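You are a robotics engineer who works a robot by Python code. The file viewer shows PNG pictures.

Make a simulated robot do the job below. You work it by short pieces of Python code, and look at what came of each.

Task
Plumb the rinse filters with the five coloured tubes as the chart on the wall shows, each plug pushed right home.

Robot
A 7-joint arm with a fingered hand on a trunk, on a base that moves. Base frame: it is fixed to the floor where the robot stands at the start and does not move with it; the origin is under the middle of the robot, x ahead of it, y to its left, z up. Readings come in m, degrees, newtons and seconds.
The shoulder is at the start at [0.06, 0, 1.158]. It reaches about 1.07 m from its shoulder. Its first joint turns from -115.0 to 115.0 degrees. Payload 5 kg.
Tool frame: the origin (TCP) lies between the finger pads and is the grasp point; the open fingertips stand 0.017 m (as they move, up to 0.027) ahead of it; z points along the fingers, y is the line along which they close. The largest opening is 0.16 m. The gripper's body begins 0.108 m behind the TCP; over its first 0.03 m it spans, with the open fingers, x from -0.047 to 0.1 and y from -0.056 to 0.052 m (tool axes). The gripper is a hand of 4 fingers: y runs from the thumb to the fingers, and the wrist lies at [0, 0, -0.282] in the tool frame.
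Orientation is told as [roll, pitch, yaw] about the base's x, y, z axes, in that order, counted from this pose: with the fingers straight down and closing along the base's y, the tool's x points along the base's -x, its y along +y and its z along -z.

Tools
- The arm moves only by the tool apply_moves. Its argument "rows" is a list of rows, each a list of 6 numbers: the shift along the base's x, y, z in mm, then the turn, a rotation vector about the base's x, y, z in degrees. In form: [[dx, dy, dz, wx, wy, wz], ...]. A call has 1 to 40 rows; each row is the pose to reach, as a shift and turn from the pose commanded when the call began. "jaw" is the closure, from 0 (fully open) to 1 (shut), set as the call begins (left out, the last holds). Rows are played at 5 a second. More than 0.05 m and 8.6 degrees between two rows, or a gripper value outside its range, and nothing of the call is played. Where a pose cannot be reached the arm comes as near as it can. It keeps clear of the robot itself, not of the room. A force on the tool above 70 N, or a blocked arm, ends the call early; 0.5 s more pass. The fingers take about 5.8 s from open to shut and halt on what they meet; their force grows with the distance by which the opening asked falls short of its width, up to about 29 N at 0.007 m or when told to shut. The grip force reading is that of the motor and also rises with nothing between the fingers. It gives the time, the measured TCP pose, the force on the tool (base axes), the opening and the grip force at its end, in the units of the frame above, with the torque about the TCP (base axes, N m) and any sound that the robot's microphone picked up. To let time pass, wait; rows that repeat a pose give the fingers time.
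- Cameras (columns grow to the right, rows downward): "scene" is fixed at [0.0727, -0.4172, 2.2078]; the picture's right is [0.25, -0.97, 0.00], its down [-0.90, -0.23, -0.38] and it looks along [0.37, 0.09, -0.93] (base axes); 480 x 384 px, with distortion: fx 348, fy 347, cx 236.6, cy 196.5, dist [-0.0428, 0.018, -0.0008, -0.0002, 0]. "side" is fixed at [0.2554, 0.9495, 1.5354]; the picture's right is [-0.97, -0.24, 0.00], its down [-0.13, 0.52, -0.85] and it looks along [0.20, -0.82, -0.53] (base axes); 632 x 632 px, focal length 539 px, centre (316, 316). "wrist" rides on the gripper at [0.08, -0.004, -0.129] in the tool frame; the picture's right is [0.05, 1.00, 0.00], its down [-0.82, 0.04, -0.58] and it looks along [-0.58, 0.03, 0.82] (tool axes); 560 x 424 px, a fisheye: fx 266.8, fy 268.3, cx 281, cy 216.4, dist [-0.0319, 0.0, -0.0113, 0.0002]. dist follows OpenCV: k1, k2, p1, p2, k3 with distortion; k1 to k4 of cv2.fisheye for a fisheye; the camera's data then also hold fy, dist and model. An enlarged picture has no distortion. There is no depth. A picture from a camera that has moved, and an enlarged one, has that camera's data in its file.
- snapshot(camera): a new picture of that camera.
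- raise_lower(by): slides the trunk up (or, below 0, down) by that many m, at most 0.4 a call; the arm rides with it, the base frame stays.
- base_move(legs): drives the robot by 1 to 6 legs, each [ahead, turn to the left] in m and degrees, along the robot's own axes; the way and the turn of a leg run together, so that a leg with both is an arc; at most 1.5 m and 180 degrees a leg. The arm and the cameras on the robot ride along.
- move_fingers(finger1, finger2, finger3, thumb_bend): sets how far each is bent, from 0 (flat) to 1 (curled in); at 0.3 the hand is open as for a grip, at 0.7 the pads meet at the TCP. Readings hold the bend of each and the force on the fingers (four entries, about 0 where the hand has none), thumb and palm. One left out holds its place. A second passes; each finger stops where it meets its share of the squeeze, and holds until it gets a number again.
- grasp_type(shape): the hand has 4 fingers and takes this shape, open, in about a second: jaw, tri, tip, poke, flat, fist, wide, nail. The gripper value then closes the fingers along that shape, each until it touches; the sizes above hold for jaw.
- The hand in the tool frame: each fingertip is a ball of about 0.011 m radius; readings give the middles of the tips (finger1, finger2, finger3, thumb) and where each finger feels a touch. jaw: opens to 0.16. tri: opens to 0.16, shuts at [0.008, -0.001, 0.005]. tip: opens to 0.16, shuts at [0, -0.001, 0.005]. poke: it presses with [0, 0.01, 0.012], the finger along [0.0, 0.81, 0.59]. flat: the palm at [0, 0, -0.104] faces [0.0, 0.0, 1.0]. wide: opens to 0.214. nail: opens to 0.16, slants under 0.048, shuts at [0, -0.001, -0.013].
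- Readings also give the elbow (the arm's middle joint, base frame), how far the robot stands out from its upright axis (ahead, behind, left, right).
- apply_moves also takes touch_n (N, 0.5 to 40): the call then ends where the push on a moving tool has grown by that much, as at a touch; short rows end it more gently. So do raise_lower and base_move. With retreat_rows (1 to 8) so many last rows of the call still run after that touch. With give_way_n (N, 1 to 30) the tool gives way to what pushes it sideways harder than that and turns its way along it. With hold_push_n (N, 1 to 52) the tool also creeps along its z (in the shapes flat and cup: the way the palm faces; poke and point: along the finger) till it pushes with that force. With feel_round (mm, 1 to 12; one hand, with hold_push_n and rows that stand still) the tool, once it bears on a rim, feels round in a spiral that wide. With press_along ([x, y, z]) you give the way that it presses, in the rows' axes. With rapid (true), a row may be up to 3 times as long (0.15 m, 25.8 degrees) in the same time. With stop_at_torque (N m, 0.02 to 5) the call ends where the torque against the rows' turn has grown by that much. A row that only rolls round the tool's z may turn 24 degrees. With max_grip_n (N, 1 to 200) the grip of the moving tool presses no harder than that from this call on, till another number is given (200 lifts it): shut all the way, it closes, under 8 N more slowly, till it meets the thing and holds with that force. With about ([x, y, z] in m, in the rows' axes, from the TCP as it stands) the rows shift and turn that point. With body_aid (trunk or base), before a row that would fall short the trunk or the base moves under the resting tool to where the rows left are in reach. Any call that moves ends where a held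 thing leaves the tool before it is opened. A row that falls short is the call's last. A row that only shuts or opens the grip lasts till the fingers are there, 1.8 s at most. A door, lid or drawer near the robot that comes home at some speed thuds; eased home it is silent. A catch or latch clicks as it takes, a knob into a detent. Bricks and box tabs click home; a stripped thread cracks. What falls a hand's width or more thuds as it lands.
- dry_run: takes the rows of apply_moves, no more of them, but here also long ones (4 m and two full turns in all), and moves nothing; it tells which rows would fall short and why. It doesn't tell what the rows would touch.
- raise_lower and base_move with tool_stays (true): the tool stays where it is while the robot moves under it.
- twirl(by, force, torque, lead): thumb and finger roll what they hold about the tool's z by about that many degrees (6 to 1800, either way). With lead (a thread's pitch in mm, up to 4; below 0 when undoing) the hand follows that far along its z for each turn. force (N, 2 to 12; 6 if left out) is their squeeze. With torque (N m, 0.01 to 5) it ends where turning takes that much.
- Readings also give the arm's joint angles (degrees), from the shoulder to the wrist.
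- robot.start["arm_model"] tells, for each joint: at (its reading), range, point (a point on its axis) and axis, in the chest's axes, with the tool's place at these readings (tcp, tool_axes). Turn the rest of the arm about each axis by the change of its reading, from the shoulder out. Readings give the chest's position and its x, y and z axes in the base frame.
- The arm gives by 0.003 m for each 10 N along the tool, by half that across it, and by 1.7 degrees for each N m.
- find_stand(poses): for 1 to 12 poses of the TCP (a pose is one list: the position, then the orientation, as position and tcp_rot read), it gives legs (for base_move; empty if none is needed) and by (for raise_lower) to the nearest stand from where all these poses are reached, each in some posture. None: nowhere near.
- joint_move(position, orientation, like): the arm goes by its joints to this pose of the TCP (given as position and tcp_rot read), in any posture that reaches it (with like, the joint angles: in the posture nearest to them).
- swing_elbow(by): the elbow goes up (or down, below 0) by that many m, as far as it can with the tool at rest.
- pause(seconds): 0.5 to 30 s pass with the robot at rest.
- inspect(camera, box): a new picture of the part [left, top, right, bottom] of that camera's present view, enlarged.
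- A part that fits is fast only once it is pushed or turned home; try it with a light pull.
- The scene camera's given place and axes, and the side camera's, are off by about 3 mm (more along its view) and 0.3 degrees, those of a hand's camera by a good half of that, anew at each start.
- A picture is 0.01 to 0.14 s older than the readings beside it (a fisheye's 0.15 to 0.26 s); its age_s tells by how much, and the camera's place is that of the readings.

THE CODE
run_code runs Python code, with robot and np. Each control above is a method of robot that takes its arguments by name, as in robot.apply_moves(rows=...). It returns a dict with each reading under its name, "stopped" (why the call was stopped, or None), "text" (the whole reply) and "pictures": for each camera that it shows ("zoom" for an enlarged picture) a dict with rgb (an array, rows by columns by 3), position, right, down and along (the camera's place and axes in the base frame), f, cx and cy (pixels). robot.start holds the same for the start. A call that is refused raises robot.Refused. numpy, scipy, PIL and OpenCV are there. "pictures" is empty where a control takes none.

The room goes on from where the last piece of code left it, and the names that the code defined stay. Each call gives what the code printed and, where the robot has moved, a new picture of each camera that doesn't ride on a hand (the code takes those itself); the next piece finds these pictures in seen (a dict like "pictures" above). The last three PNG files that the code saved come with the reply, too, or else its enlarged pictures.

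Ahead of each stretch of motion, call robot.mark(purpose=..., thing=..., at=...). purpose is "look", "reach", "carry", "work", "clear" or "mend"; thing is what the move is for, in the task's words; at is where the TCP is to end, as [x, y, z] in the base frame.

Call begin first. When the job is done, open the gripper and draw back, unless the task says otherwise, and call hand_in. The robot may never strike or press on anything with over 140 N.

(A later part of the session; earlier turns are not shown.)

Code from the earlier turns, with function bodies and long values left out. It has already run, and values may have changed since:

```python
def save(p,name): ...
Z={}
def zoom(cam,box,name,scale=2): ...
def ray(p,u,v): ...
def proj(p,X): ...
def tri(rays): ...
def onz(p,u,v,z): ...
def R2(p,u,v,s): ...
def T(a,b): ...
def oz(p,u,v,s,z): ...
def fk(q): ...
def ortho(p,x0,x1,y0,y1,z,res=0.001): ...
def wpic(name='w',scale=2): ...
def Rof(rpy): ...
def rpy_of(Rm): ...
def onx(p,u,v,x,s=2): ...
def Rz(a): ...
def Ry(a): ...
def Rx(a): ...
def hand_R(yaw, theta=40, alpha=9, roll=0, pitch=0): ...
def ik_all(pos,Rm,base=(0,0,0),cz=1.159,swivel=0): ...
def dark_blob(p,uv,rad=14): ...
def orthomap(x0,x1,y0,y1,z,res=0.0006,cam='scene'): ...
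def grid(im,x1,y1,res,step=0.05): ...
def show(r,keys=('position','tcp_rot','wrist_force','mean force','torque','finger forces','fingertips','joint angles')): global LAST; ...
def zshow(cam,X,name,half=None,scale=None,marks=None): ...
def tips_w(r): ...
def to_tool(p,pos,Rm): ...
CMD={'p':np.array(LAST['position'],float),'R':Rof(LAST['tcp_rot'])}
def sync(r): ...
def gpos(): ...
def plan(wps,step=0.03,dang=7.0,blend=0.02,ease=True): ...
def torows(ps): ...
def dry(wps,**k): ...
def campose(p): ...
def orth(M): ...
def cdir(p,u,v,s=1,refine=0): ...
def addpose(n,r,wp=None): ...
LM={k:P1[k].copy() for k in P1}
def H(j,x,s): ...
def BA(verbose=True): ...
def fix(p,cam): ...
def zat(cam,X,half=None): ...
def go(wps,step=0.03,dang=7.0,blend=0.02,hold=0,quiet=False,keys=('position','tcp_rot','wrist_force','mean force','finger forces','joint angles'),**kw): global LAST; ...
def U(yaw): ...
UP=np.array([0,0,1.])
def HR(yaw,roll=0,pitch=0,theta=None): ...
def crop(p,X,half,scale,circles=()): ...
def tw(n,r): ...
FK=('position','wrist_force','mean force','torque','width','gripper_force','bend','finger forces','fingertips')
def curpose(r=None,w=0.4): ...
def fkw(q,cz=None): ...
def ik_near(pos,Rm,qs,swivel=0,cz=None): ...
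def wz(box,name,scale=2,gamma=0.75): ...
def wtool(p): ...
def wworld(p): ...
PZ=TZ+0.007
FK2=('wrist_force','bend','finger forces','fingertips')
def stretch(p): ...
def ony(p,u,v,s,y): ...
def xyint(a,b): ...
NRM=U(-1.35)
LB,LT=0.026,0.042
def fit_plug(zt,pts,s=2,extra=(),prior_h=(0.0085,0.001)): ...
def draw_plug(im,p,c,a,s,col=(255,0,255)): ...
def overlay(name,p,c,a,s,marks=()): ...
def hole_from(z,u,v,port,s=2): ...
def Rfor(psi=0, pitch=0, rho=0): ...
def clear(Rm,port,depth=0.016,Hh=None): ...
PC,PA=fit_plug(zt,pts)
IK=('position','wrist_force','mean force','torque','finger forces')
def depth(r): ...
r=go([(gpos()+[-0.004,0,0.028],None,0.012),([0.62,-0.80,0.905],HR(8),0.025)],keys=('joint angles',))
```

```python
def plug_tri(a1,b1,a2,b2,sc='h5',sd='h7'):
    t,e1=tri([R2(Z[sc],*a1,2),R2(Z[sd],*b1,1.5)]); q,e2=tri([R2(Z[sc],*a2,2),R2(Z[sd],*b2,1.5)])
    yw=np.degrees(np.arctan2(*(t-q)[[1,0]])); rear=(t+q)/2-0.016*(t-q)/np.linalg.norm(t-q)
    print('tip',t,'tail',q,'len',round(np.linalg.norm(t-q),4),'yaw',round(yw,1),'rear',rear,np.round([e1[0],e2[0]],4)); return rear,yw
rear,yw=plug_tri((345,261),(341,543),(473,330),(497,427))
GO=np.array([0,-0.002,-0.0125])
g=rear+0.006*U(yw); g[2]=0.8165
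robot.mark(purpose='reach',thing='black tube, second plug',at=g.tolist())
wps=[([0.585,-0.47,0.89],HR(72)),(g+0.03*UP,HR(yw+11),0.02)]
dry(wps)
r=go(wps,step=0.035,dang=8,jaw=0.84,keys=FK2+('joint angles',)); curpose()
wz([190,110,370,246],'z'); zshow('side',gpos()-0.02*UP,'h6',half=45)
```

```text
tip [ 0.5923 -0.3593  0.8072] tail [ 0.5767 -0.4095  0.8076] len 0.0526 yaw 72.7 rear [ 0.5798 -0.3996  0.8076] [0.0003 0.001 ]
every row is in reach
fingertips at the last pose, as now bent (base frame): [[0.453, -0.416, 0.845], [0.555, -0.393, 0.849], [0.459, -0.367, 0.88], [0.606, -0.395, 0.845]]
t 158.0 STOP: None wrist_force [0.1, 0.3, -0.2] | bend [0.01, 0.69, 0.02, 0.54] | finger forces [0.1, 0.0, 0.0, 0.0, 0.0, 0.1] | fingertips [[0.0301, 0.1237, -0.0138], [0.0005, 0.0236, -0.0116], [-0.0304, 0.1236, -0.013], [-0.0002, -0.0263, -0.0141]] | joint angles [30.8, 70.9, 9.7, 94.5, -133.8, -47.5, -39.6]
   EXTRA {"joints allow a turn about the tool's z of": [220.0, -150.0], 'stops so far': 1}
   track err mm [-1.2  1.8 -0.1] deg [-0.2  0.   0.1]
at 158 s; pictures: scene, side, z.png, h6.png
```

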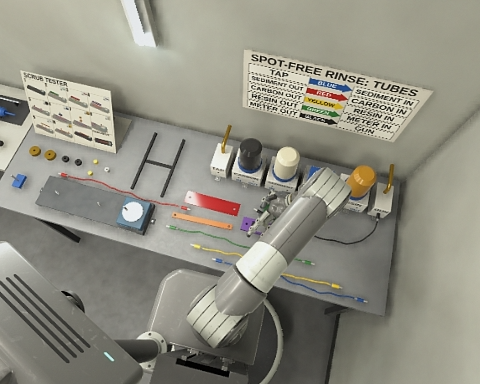

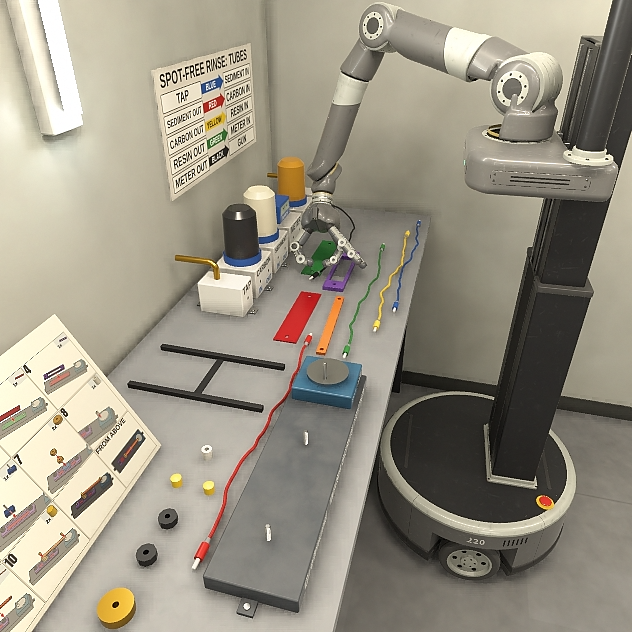

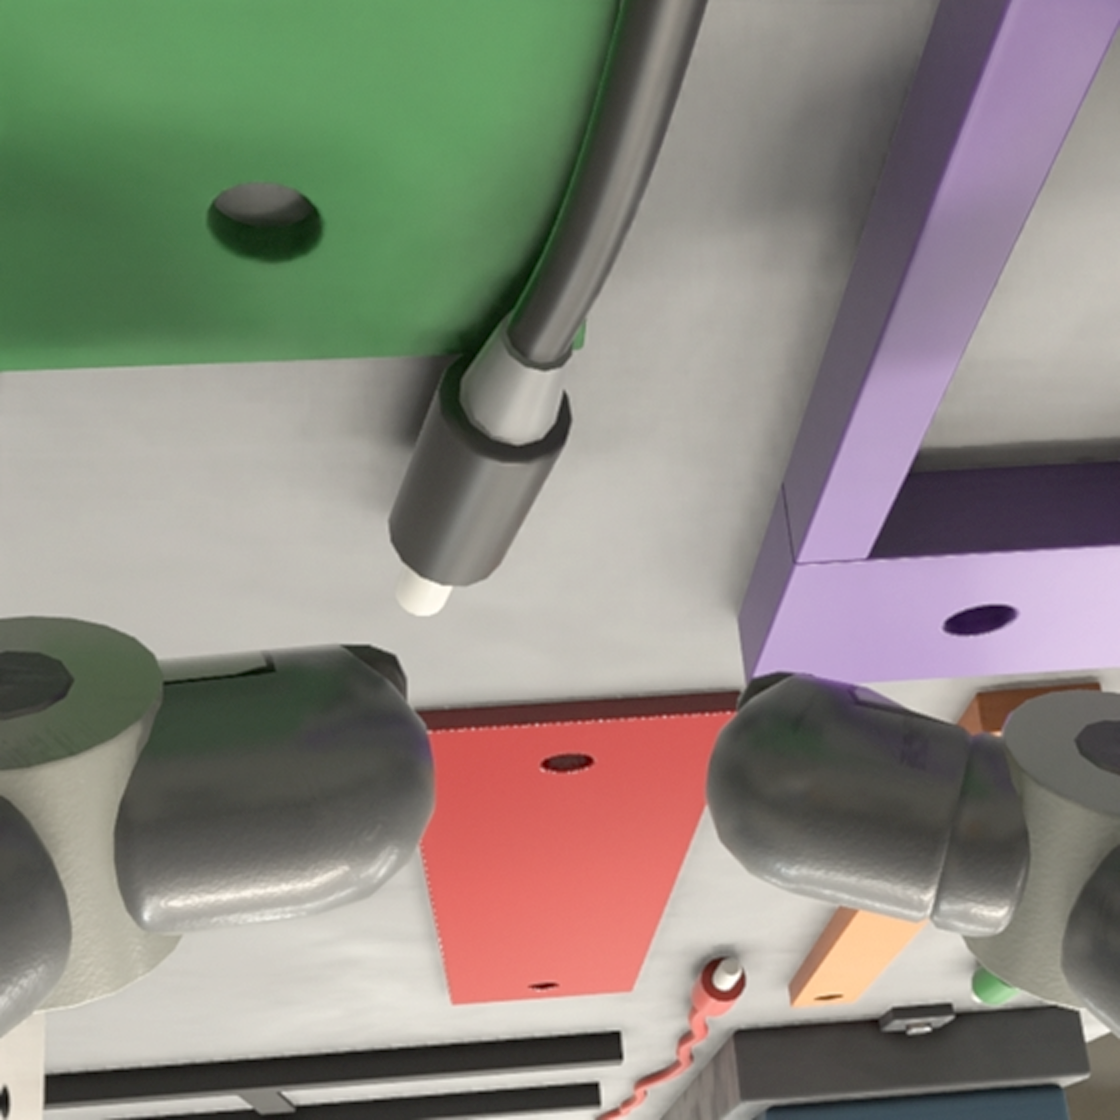

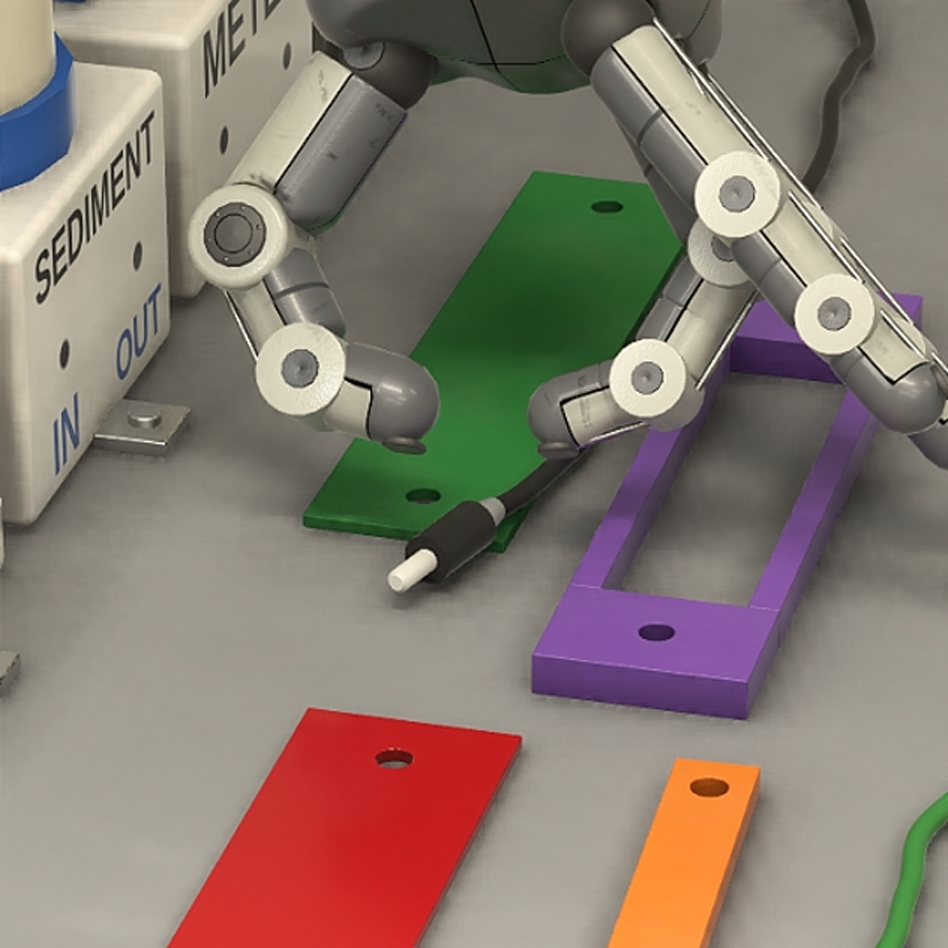

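```python
def wplug(rear_uv,tip_uv,name='z',pz=None):
    z=wworld(Z[name]); pz=pz or PZ
    rear=oz(z,*rear_uv,2,pz); t=oz(z,*tip_uv,2,pz); yw=np.degrees(np.arctan2(*(t-rear)[[1,0]]))
    print('wrist rear',rear,'yaw',round(yw,1),'len',round(np.linalg.norm(t-rear),4)); return rear,yw
def down(g,Rm):
    r=go([(g+0.004*UP,Rm,0.005),(g-0.006*UP,None,0.0015)],touch_n=2.5,keys=('wrist_force','finger forces')); CMD['R']=Rm; print('pinch at',gpos()); return r
rear2,yw2=wplug((505,408),(421,595))
g=(0.5*rear+0.5*rear2); g[0]=rear2[0]; g=g+0.0055*U(yw)+0.0025*U(yw-90); g[2]=0.8165
r=down(g,HR(yw+11))
wz([190,140,370,276],'z0')
if gpos()[2]<0.8185:
    r=go([(gpos()-0.001*UP,None)],hold=2,jaw=1.0,max_grip_n=200,keys=FK)
wz([190,140,370,276],'z'); zshow('side',gpos(),'h6',half=26)
```

```text
wrist rear [ 0.5832 -0.3932  0.806 ] yaw 74.1 len 0.0429
t 161.0 STOP: stopped in row 12: the force on the tool changed by as much as was asked; the commanded pose now lies on the row's line, as far along as the tool got wrist_force [0.7, -0.5, 2.6] | finger forces [0.0, 0.1, 0.0, 0.0, 2.3, 0.1]
   EXTRA {'touch': [None, None, None, [0.0101, -0.0477, -0.011]], "joints allow a turn about the tool's z of": [220.0, -150.0], 'stops so far': 1, 'stopped in row 12': "the force on the tool changed by as much as was asked; the commanded pose now lies on the row's line, as far along as the tool got"}
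   track err mm [0. 0. 0.] deg [0. 0. 0.]
pinch at [ 0.5867 -0.393   0.8153]
t 162.1 STOP: None position [0.5843, -0.3856, 0.8057] | wrist_force [2.0, -0.1, 2.5] | mean force [1.34, 0.63, 3.0] | torque [-0.01, -0.06, 0.05] | width 0.0116 | gripper_force 0.1 | bend [0.01, 0.72, 0.03, 0.59] | finger forces [0.0, 0.5, 0.1, 0.1, 2.6, 0.0] | fingertips [[0.0301, 0.1237, -0.0138], [-0.0003, 0.0163, -0.0121], [-0.0296, 0.1223, -0.0117], [-0.0003, -0.0176, -0.0137]]
   EXTRA {'touch': [None, [0.0045, 0.008, -0.0086], None, [0.0101, -0.0405, -0.011]], "joints allow a turn about the tool's z of": [220.0, -150.0], 'stops so far': 1}
   track err mm [ 0.5 -0.1  1.2] deg [-0.2 -0.3  0. ]
at 162 s; pictures: scene, side, z0.png, z.png, h6.png
```

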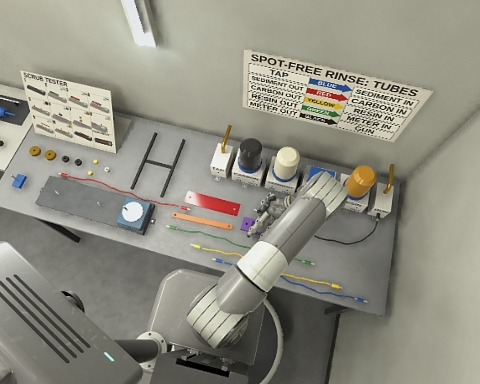

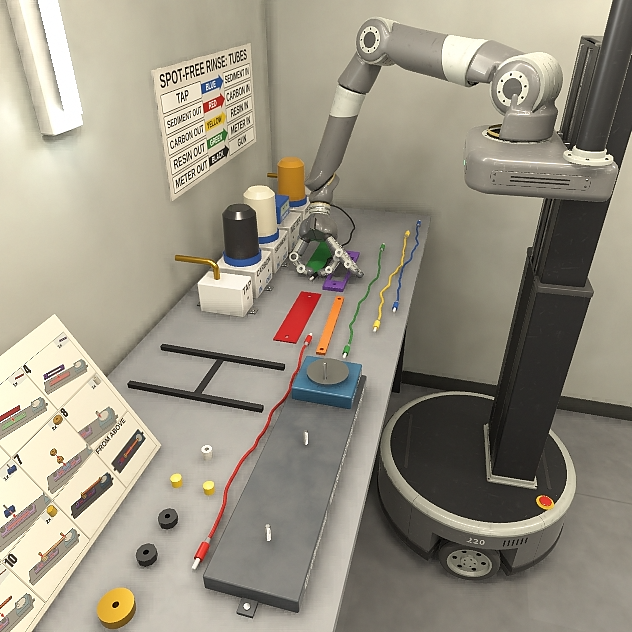

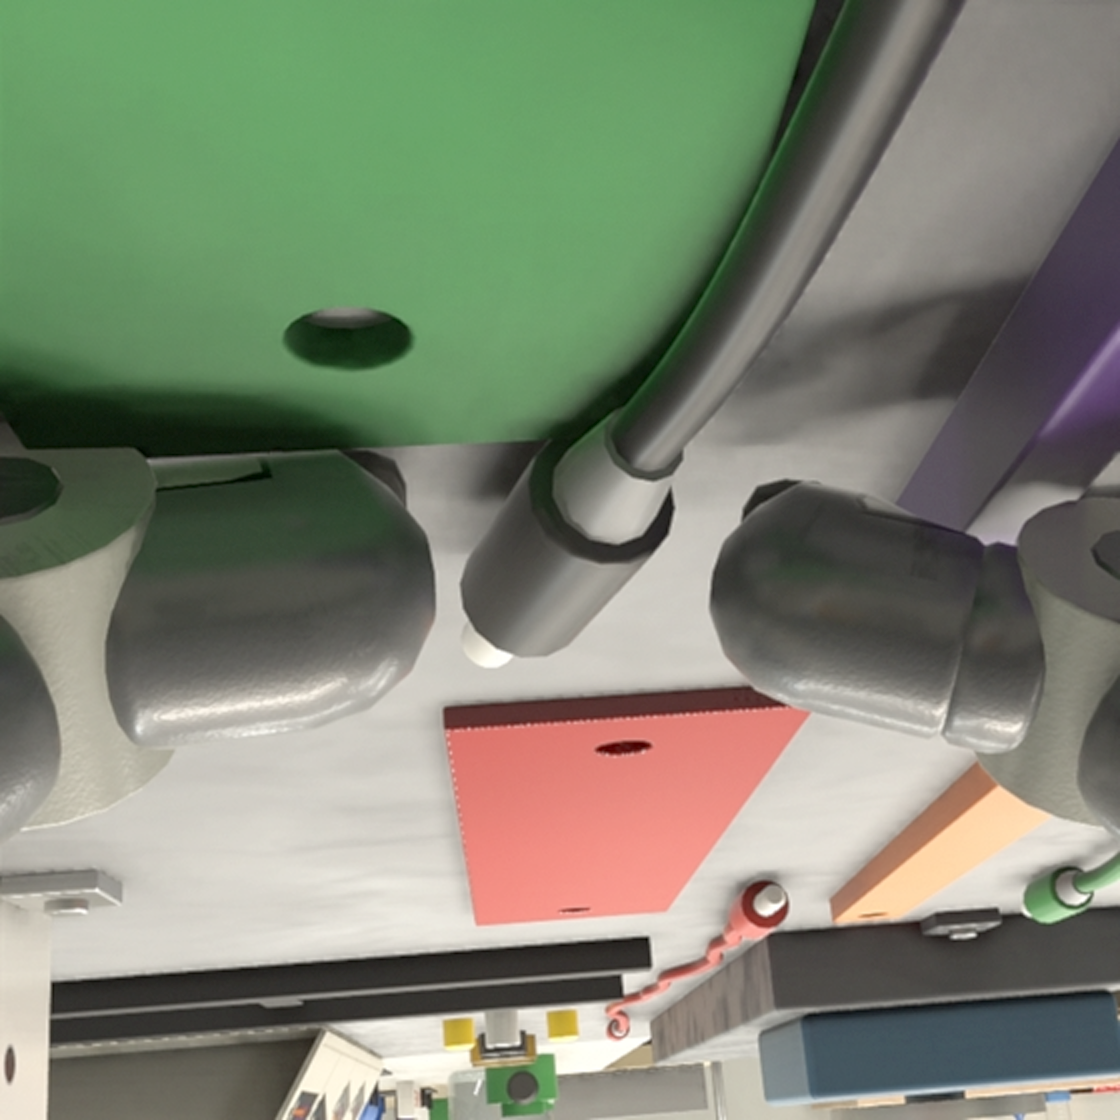

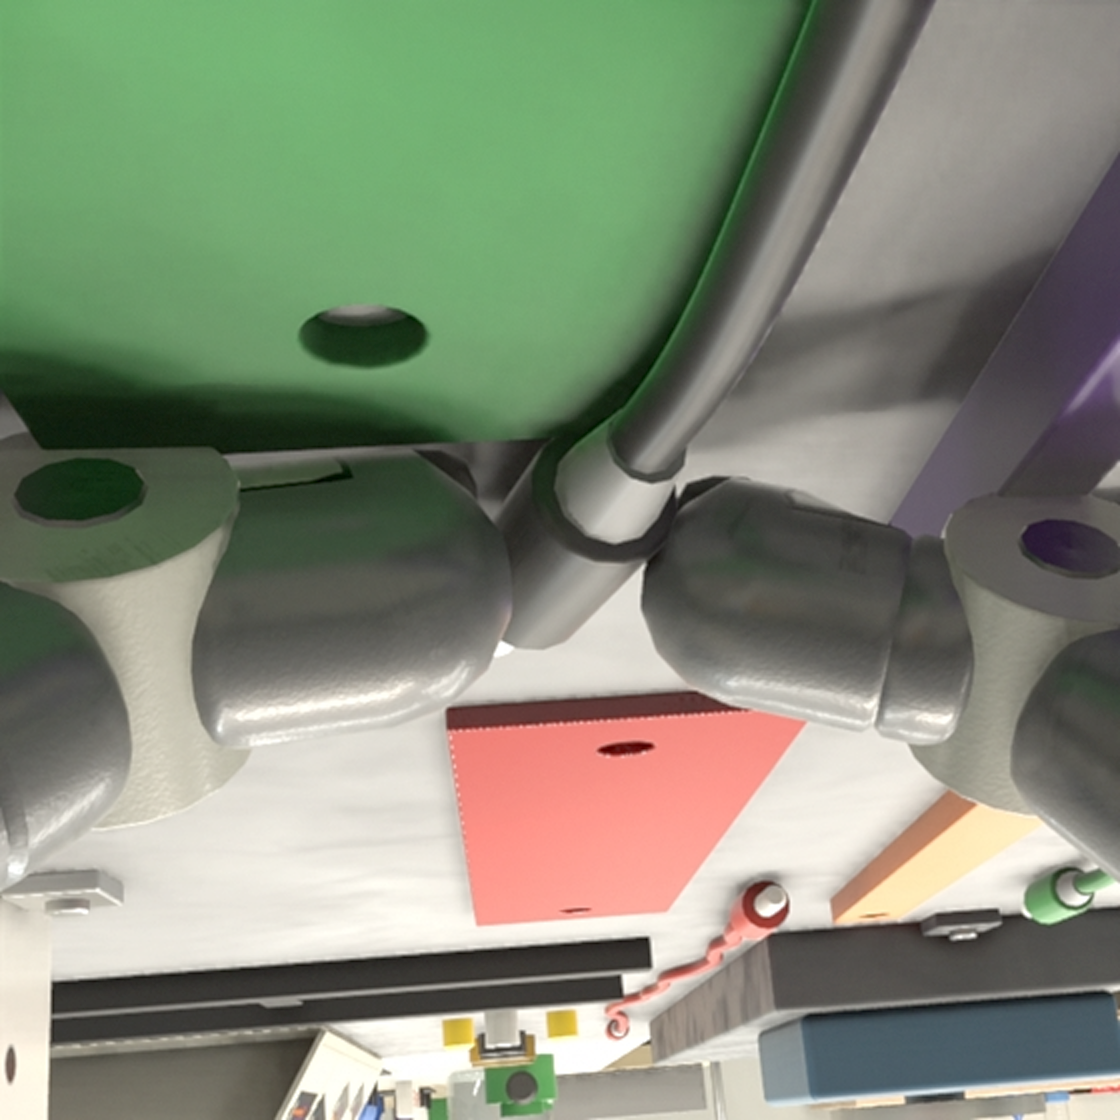

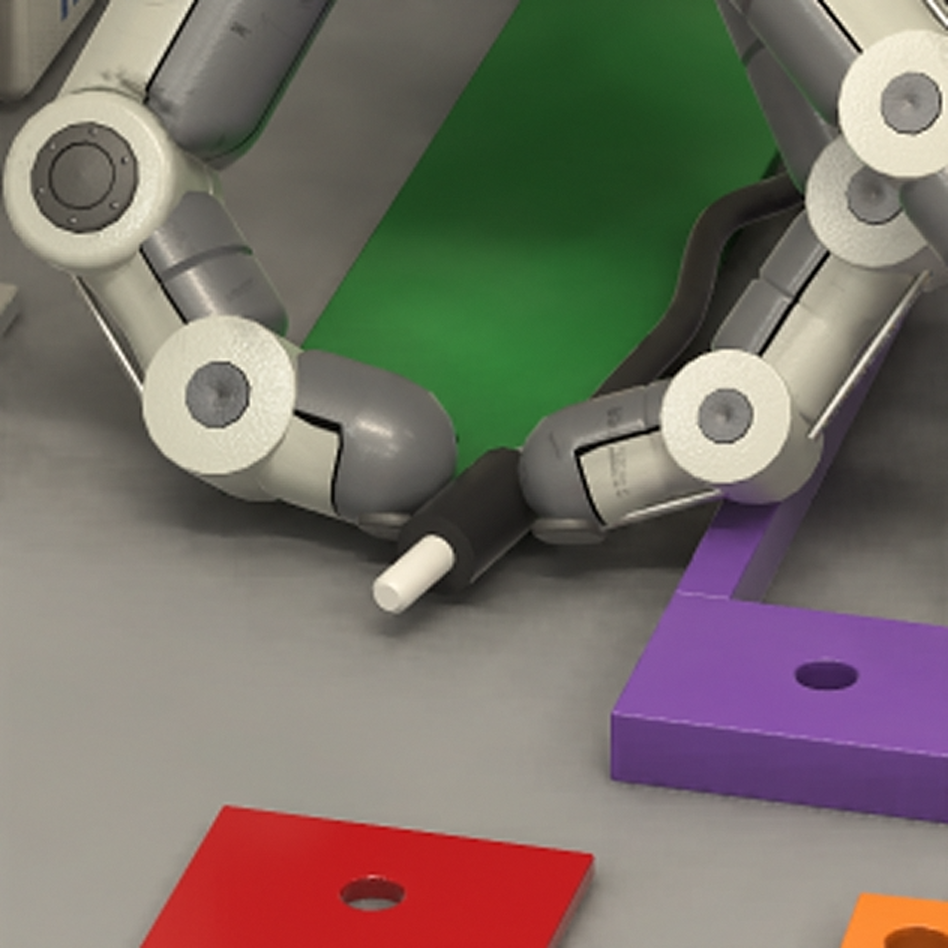

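```python
r=go([(gpos()+0.0006*UP,None)],hold=3,jaw=1.0,keys=FK)
wz([230,165,330,241],'z'); zshow('side',gpos(),'h6',half=26)
```

```text
t 163.5 STOP: None position [0.5817, -0.3871, 0.8077] | wrist_force [-3.5, -1.9, 6.6] | mean force [-2.29, -0.79, 6.35] | torque [-0.21, 0.76, 0.08] | width 0.0054 | gripper_force 28.9 | bend [0.1, 0.73, 0.18, 0.85] | finger forces [7.3, 22.9, 0.0, 0.0, 22.8, 0.0] | fingertips [[0.0299, 0.1127, -0.0048], [-0.0003, 0.014, -0.0119], [-0.0295, 0.1044, 0.0006], [0.0001, -0.0154, -0.013]]
   EXTRA {'touch': [[0.035, 0.111, 0.0016], [0.0006, 0.0065, -0.0043], None, [-0.0016, -0.0058, -0.003]], "joints allow a turn about the tool's z of": [220.0, -150.0], 'stops so far': 1}
   track err mm [-2.1 -1.6  2.6] deg [-0.4  1.4  0.2]
at 164 s; pictures: scene, side, z.png, h6.png
```

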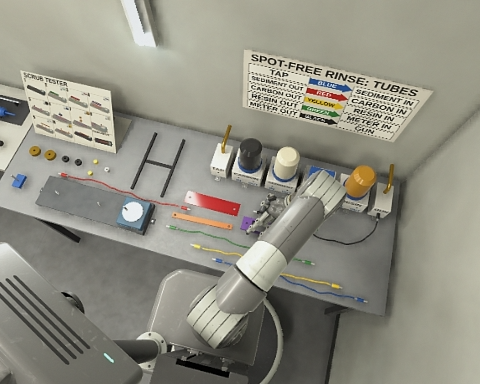

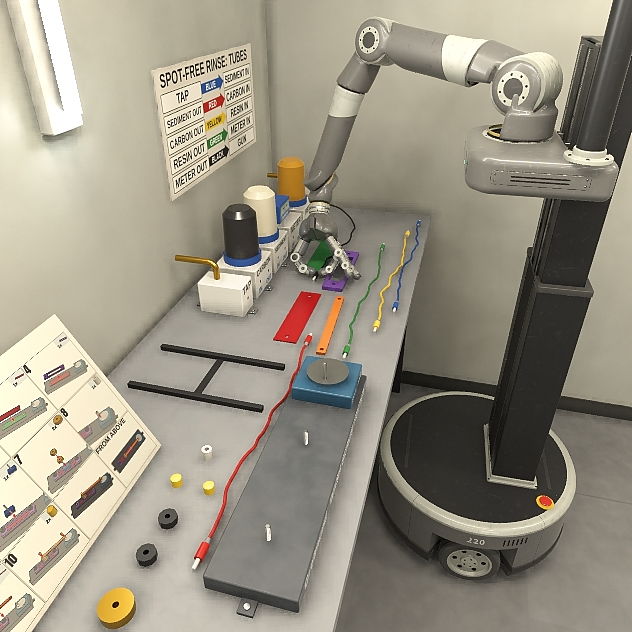

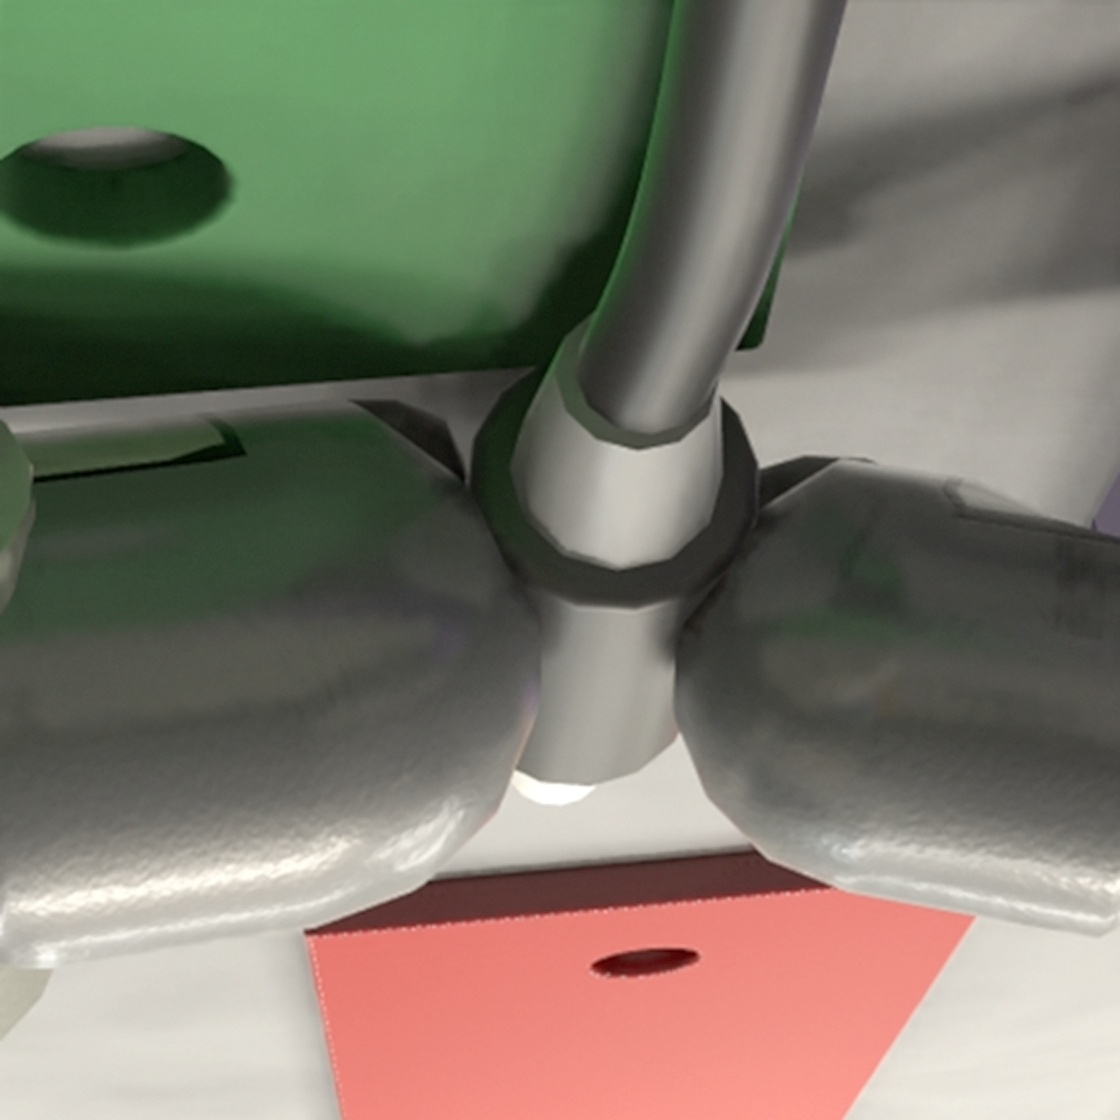

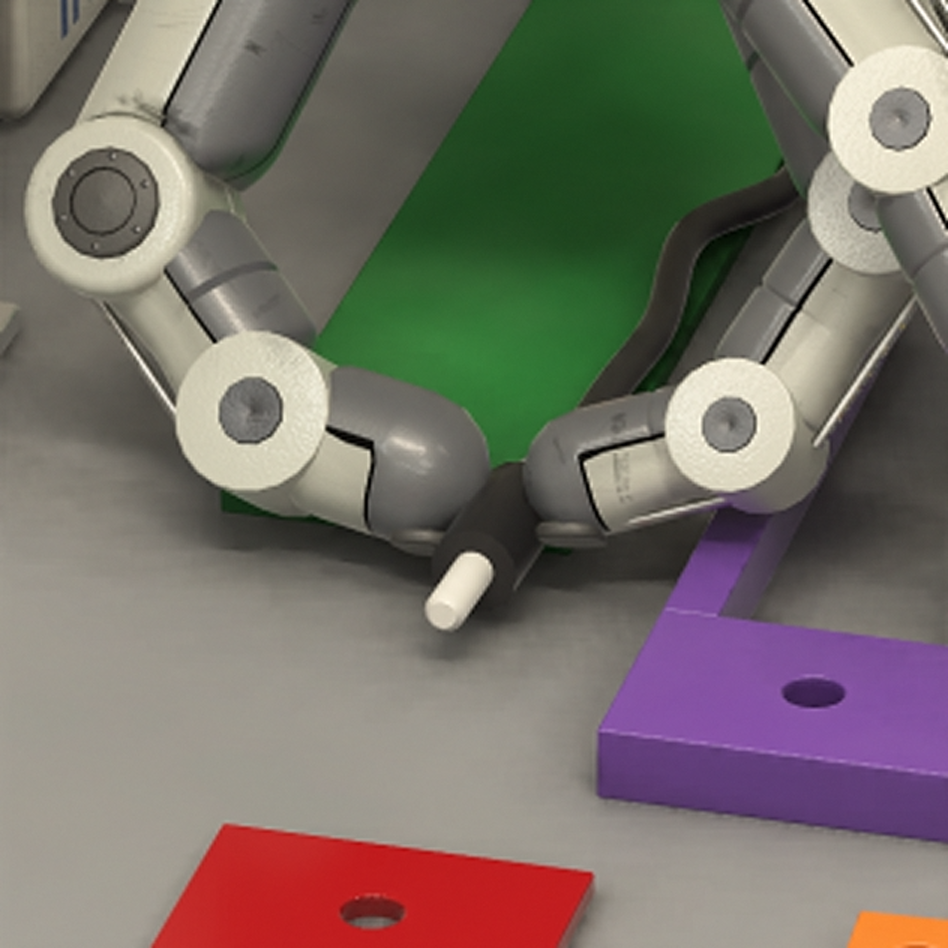

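```python
import inspect
print(CMD, GO, gpos(), FK, FK2, IK)
from PIL import Image
Image.fromarray(seen['scene']['rgb']).resize((960,768)).save('a.png')
Image.fromarray(seen['side']['rgb']).save('b.png')
```

```text
{'p': array([ 0.5838, -0.3855,  0.8051]), 'R': array([[-0.0882, -0.9933, -0.0749],
       [-0.8042,  0.0266,  0.5938],
       [-0.5878,  0.1126, -0.8011]])} [ 0.     -0.002  -0.0125] [ 0.5867 -0.393   0.8149] ('position', 'wrist_force', 'mean force', 'torque', 'width', 'gripper_force', 'bend', 'finger forces', 'fingertips') ('wrist_force', 'bend', 'finger forces', 'fingertips') ('position', 'wrist_force', 'mean force', 'torque', 'finger forces')
at 164 s; pictures: a.png, b.png
```

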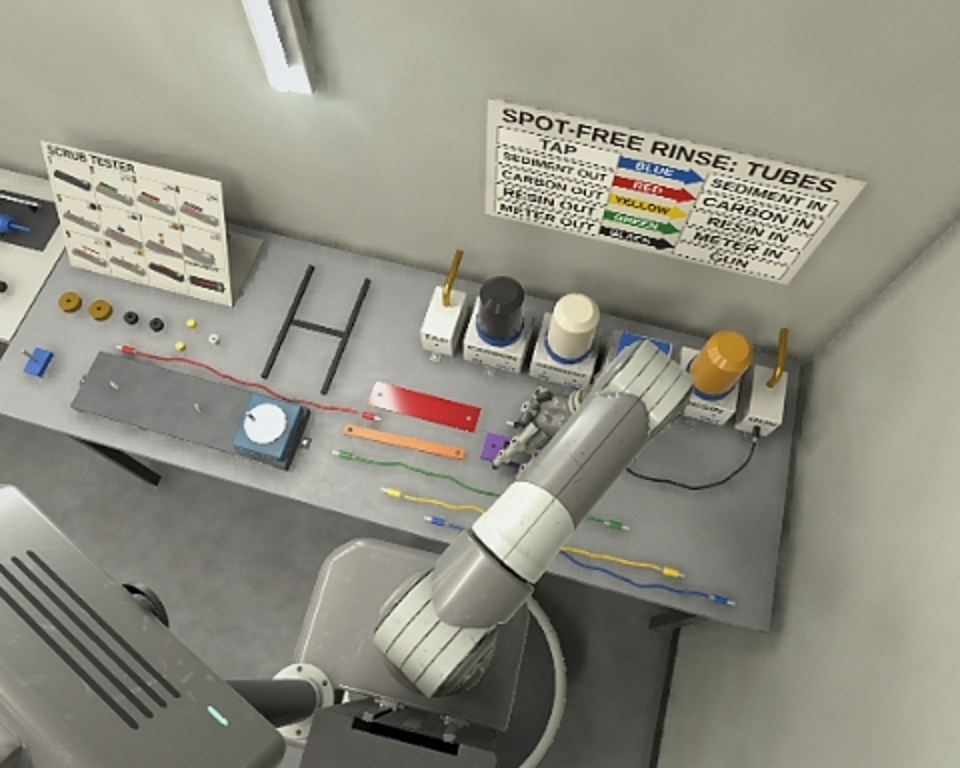

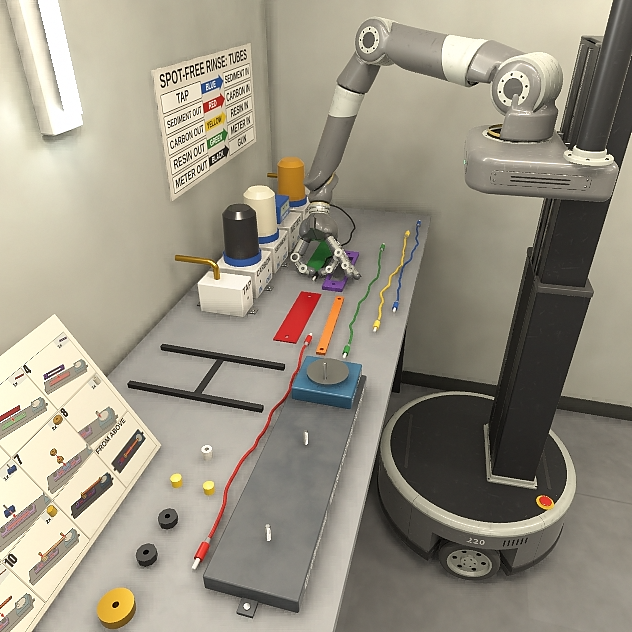

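```python
print(PC,PA)
tgt=LM['MO']-0.06*NRM; tgt[2]=0.848
g0=gpos()
wps=[(g0+0.015*UP,None,0.008),(np.array([0.58,-0.43,0.89]),HR(75,0,5)),(np.array([0.565,-0.52,0.93]),HR(45,0,12)),(np.array([0.55,-0.60,0.915]),HR(12,0,8)),(np.array([0.595,-0.626,0.865]),HR(1)),(tgt,HR(1),0.015)]
dry(wps)
```

```text
[ 0.0109 -0.0029 -0.0069] [-0.9046 -0.0107  0.4262]
every row is in reach
fingertips at the last pose, as now bent (base frame): [[0.606, -0.514, 0.838], [0.636, -0.611, 0.85], [0.658, -0.518, 0.868], [0.638, -0.64, 0.848]]
at 164 s; pictures: scene, side
```

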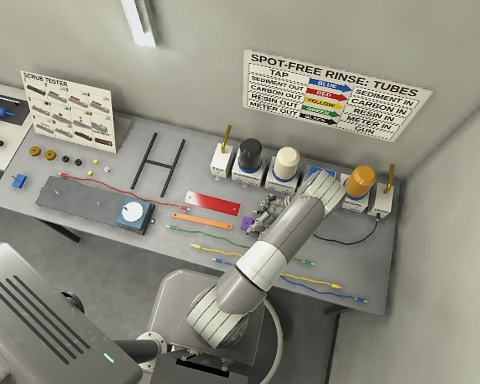

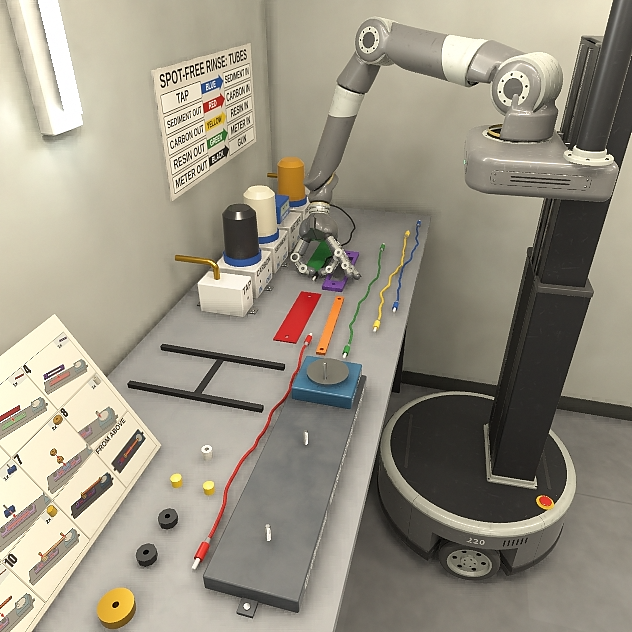

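```python
robot.mark(purpose='carry',thing="black tube's second plug to METER OUT",at=[float(v) for v in tgt])
r=robot.move_fingers(finger1=0.0,finger3=0.0); show(r,FK)
r=go(wps,keys=FK+('joint angles',))
curpose()
wz([230,165,330,241],'z'); wpic('w')
```

```text
t 164.5 STOP: None position [0.5838, -0.3846, 0.8052] | wrist_force [-0.7, 0.1, 3.2] | mean force [-1.44, -0.15, 4.65] | torque [-0.04, 0.05, -0.04] | width 0.1252 | gripper_force 25.0 | bend [0.03, 0.73, 0.1, 0.85] | finger forces [0.0, 24.6, 0.0, 0.1, 23.8, 0.0] | fingertips [[0.0301, 0.1221, -0.0116], [-0.0003, 0.014, -0.0119], [-0.0304, 0.1138, -0.0056], [0.0001, -0.0154, -0.013]]
   EXTRA {'touch': [None, [0.0004, 0.0076, -0.0039], None, [-0.0023, -0.0062, -0.0034]], 'stops so far': 1}
t 168.9 STOP: None position [0.6438, -0.6238, 0.8378] | wrist_force [0.4, -0.8, -0.3] | torque [0.0, -0.01, 0.0] | width 0.1243 | gripper_force 22.9 | bend [0.04, 0.73, 0.09, 0.85] | finger forces [0.1, 23.1, 0.0, 0.0, 22.5, 0.0] | fingertips [[0.0293, 0.1213, -0.0118], [-0.0003, 0.014, -0.0119], [-0.0296, 0.1161, -0.0074], [0.0001, -0.0154, -0.013]] | joint angles [65.4, 73.8, 27.1, 102.4, -54.5, -12.3, -91.2]
   EXTRA {'touch': [None, [0.0001, 0.0074, -0.0044], None, [-0.0022, -0.0061, -0.0034]], "joints allow a turn about the tool's z of": [360.0, -190.0], 'stops so far': 1}
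   track err mm [ 0.4  0.3 -0.4] deg [0.3 0.2 0.1]
at 169 s; pictures: scene, side, z.png, w.png
```

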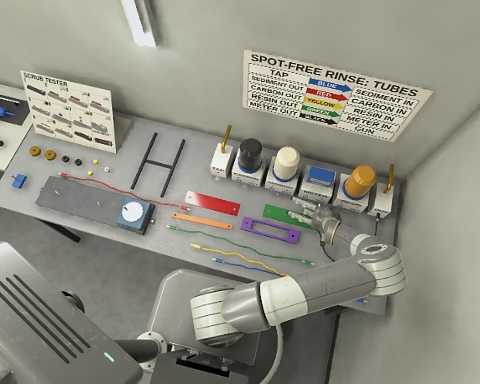

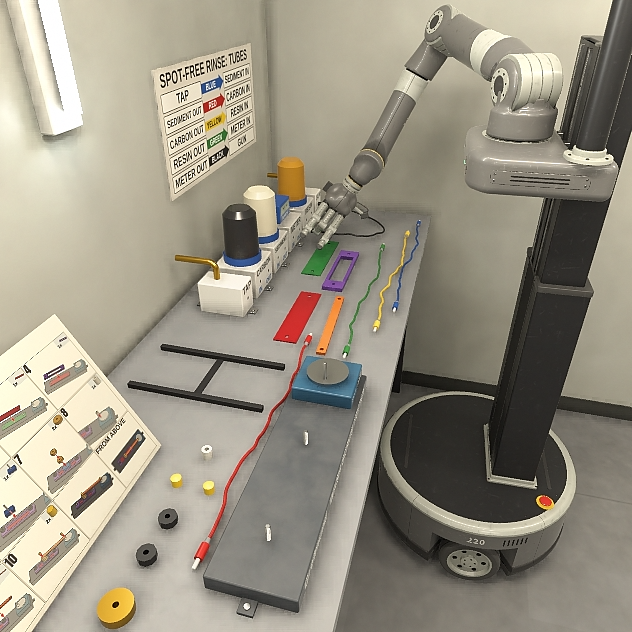

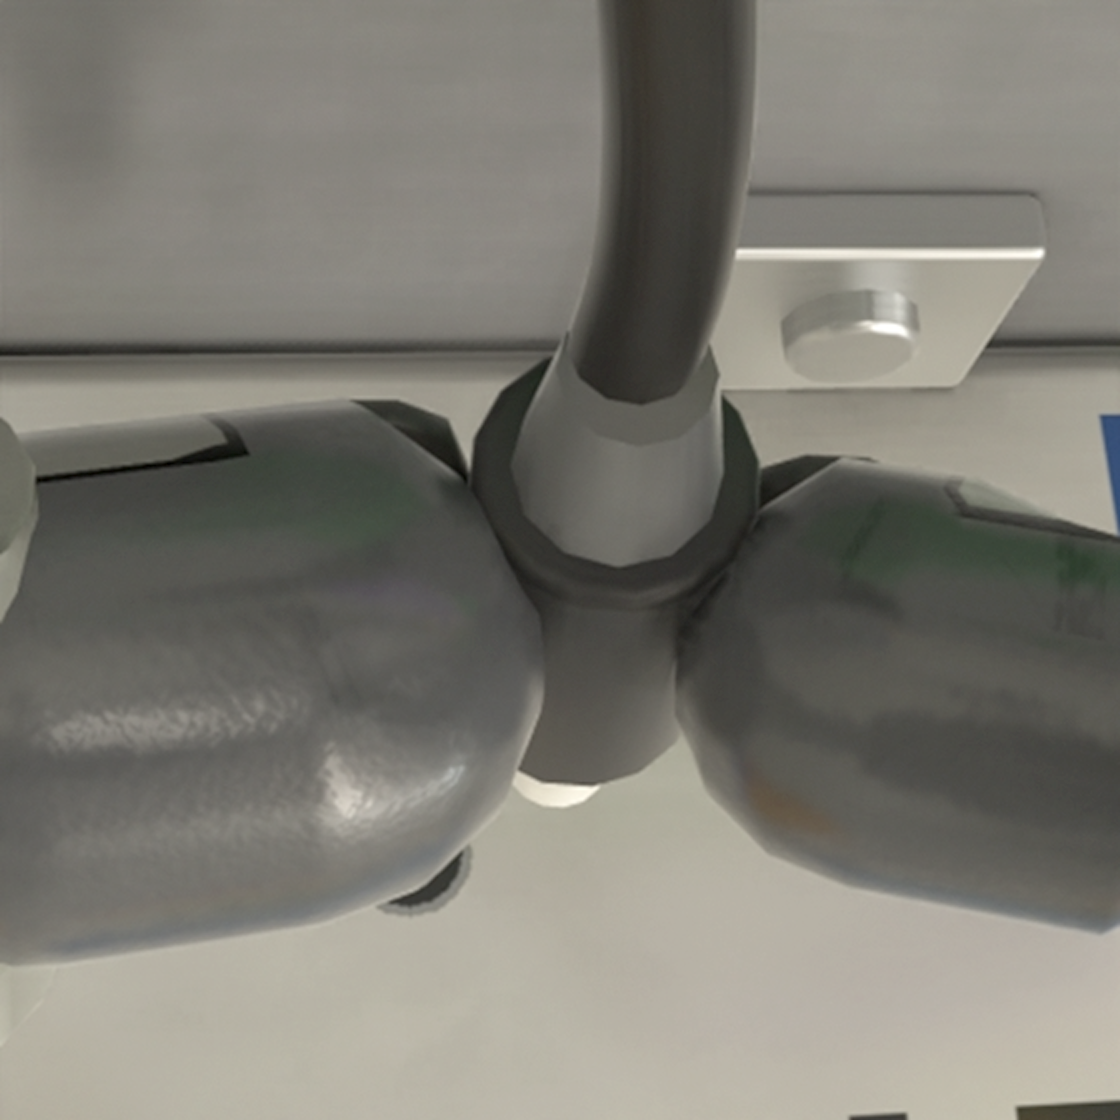

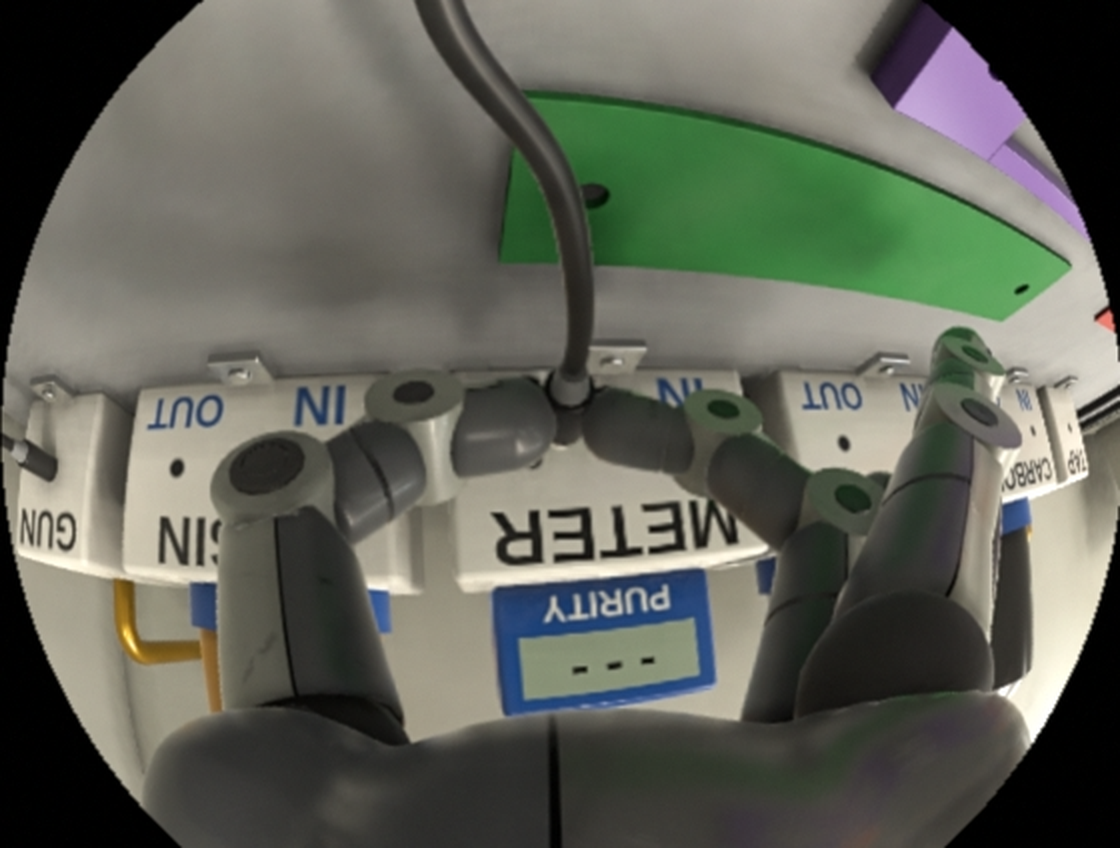

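```python
pts={'rear':[(473,470),(480,432),(503,388),(530,366),(727,400),(748,435),(760,478),(620,608),(562,597),(690,590)],'front':[(521,765),(560,783),(605,784),(645,768),(675,741)],'pin':[(520,790),(545,806),(575,806),(597,790)]}
PC,PA=fit_plug(wtool(Z['z']),pts)
Hh=hole_from(Z['z'],414,860,'MO')
print(PC,PA,Hh,LM['MO'])
print('plug world', CMD['p']+CMD['R']@PC, CMD['R']@PA)
for a in [(1,0,15),(1,0,10),(2,2,6),(4,3,4),(0,0,15),(0,0,20)]:
    print(a); print(clear(Rfor(*a),'MO',0.016), rpy_of(Rfor(*a)))
```

```text
plug rear fwd,left,up mm / yaw,pitch [-4.9  3.5 -8.  -1.6  2.5] +- [0.6 0.1 0.2 0.2 0.2] rms 0.75
[ 0.0087  0.0005 -0.0083] [-0.8334 -0.0279  0.5519] [ 0.6964 -0.6288  0.8408] [ 0.6963 -0.6294  0.8372]
plug world [ 0.6317 -0.6249  0.8396] [0.9968 0.0665 0.0446]
(1, 0, 15)
f3nail gap -4.0 y -0.505 z 0.900 | f3tip gap -6.9 y -0.515 z 0.896 | f3dip gap -0.1 y -0.535 z 0.903 | thumb gap 8.5 y -0.650 z 0.841 | thnail gap 9.0 y -0.641 z 0.838 | f2nail gap 10.5 y -0.626 z 0.841 | thdip gap 9.7 y -0.672 z 0.839 | thpip gap 25.2 y -0.706 z 0.860 | block gap 18.2 y -0.661 z 0.957 | wrist gap 168.7 y -0.693 z 1.061
None [ 17.8926 -32.6386  -8.5696]
(1, 0, 10)
f3nail gap -3.9 y -0.500 z 0.889 | f3tip gap -6.9 y -0.510 z 0.886 | f3dip gap 0.0 y -0.529 z 0.895 | thumb gap 8.5 y -0.649 z 0.842 | thnail gap 9.0 y -0.640 z 0.839 | f2nail gap 10.5 y -0.626 z 0.841 | thdip gap 9.7 y -0.672 z 0.843 | thpip gap 25.2 y -0.704 z 0.867 | block gap 18.4 y -0.651 z 0.960 | wrist gap 169.0 y -0.673 z 1.066
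None [ 11.9746 -33.2147  -5.3507]
(2, 2, 6)
f3nail gap -0.0 y -0.496 z 0.881 | f3tip gap -3.3 y -0.507 z 0.878 | f3dip gap 3.6 y -0.526 z 0.888 | thumb gap 8.4 y -0.649 z 0.844 | thnail gap 8.9 y -0.640 z 0.840 | f2nail gap 10.7 y -0.625 z 0.841 | thdip gap 9.3 y -0.672 z 0.845 | thpip gap 25.2 y -0.702 z 0.871 | block gap 22.6 y -0.642 z 0.961 | wrist gap 176.7 y -0.660 z 1.063
None [  7.2975 -35.4704  -1.7805]
(4, 3, 4)
f3nail gap 5.3 y -0.494 z 0.877 | f3tip gap 1.6 y -0.505 z 0.874 | f3dip gap 8.1 y -0.524 z 0.884 | thumb gap 7.8 y -0.649 z 0.844 | thnail gap 8.5 y -0.640 z 0.840 | f2nail gap 10.9 y -0.625 z 0.841 | thdip gap 8.0 y -0.672 z 0.847 | thpip gap 23.4 y -0.702 z 0.873 | block gap 24.6 y -0.638 z 0.961 | wrist gap 179.9 y -0.657 z 1.061
None [  4.8668 -36.5313   1.5612]
(0, 0, 15)
f3nail gap -6.2 y -0.505 z 0.900 | f3tip gap -8.9 y -0.515 z 0.896 | f3dip gap -1.7 y -0.535 z 0.903 | thumb gap 8.8 y -0.650 z 0.841 | thnail gap 9.2 y -0.641 z 0.838 | f2nail gap 10.4 y -0.626 z 0.841 | thdip gap 10.5 y -0.672 z 0.839 | thpip gap 26.5 y -0.706 z 0.860 | block gap 18.8 y -0.661 z 0.957 | wrist gap 169.8 y -0.690 z 1.061
None [ 17.8926 -32.6386  -9.5696]
(0, 0, 20)
f3nail gap -6.2 y -0.511 z 0.911 | f3tip gap -8.9 y -0.521 z 0.906 | f3dip gap -1.7 y -0.541 z 0.911 | thumb gap 8.8 y -0.650 z 0.839 | thnail gap 9.2 y -0.641 z 0.837 | f2nail gap 10.4 y -0.626 z 0.841 | thdip gap 10.5 y -0.672 z 0.835 | thpip gap 26.5 y -0.708 z 0.853 | block gap 18.8 y -0.672 z 0.954 | wrist gap 169.8 y -0.709 z 1.055
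None [ 23.7172 -31.789  -12.6766]
at 169 s; pictures: none, as the robot has not moved
```

```python
GO=PC+LT*PA
port='MO'
Rm=Rfor(1,0,13)
robot.mark(purpose='carry',thing="black tube's second plug into METER OUT",at=[float(v) for v in Hh-0.0025*NRM-Rm@GO])
r=go([(Hh-0.010*NRM,Rm,0.006),(Hh-0.003*NRM,Rm,0.004)],dang=5,hold=1,keys=IK+('joint angles',))
curpose()
wz([230,165,330,241],'z')
```

```text
t 170.4 STOP: None position [0.6643, -0.6273, 0.839] | wrist_force [0.8, 0.1, -0.2] | torque [0.0, -0.05, 0.0] | finger forces [0.0, 23.0, 0.1, 0.0, 22.7, 0.0] | joint angles [73.2, 80.7, 39.3, 96.9, -63.5, 3.8, -91.5]
   EXTRA {'touch': [None, [-0.0005, 0.0073, -0.0044], None, [-0.0013, -0.0058, -0.0027]], "joints allow a turn about the tool's z of": [360.0, -90.0], 'stops so far': 1}
   track err mm [1.1 0.9 0.3] deg [-0.1  0.1 -0.1]
at 170 s; pictures: scene, side, z.png
```

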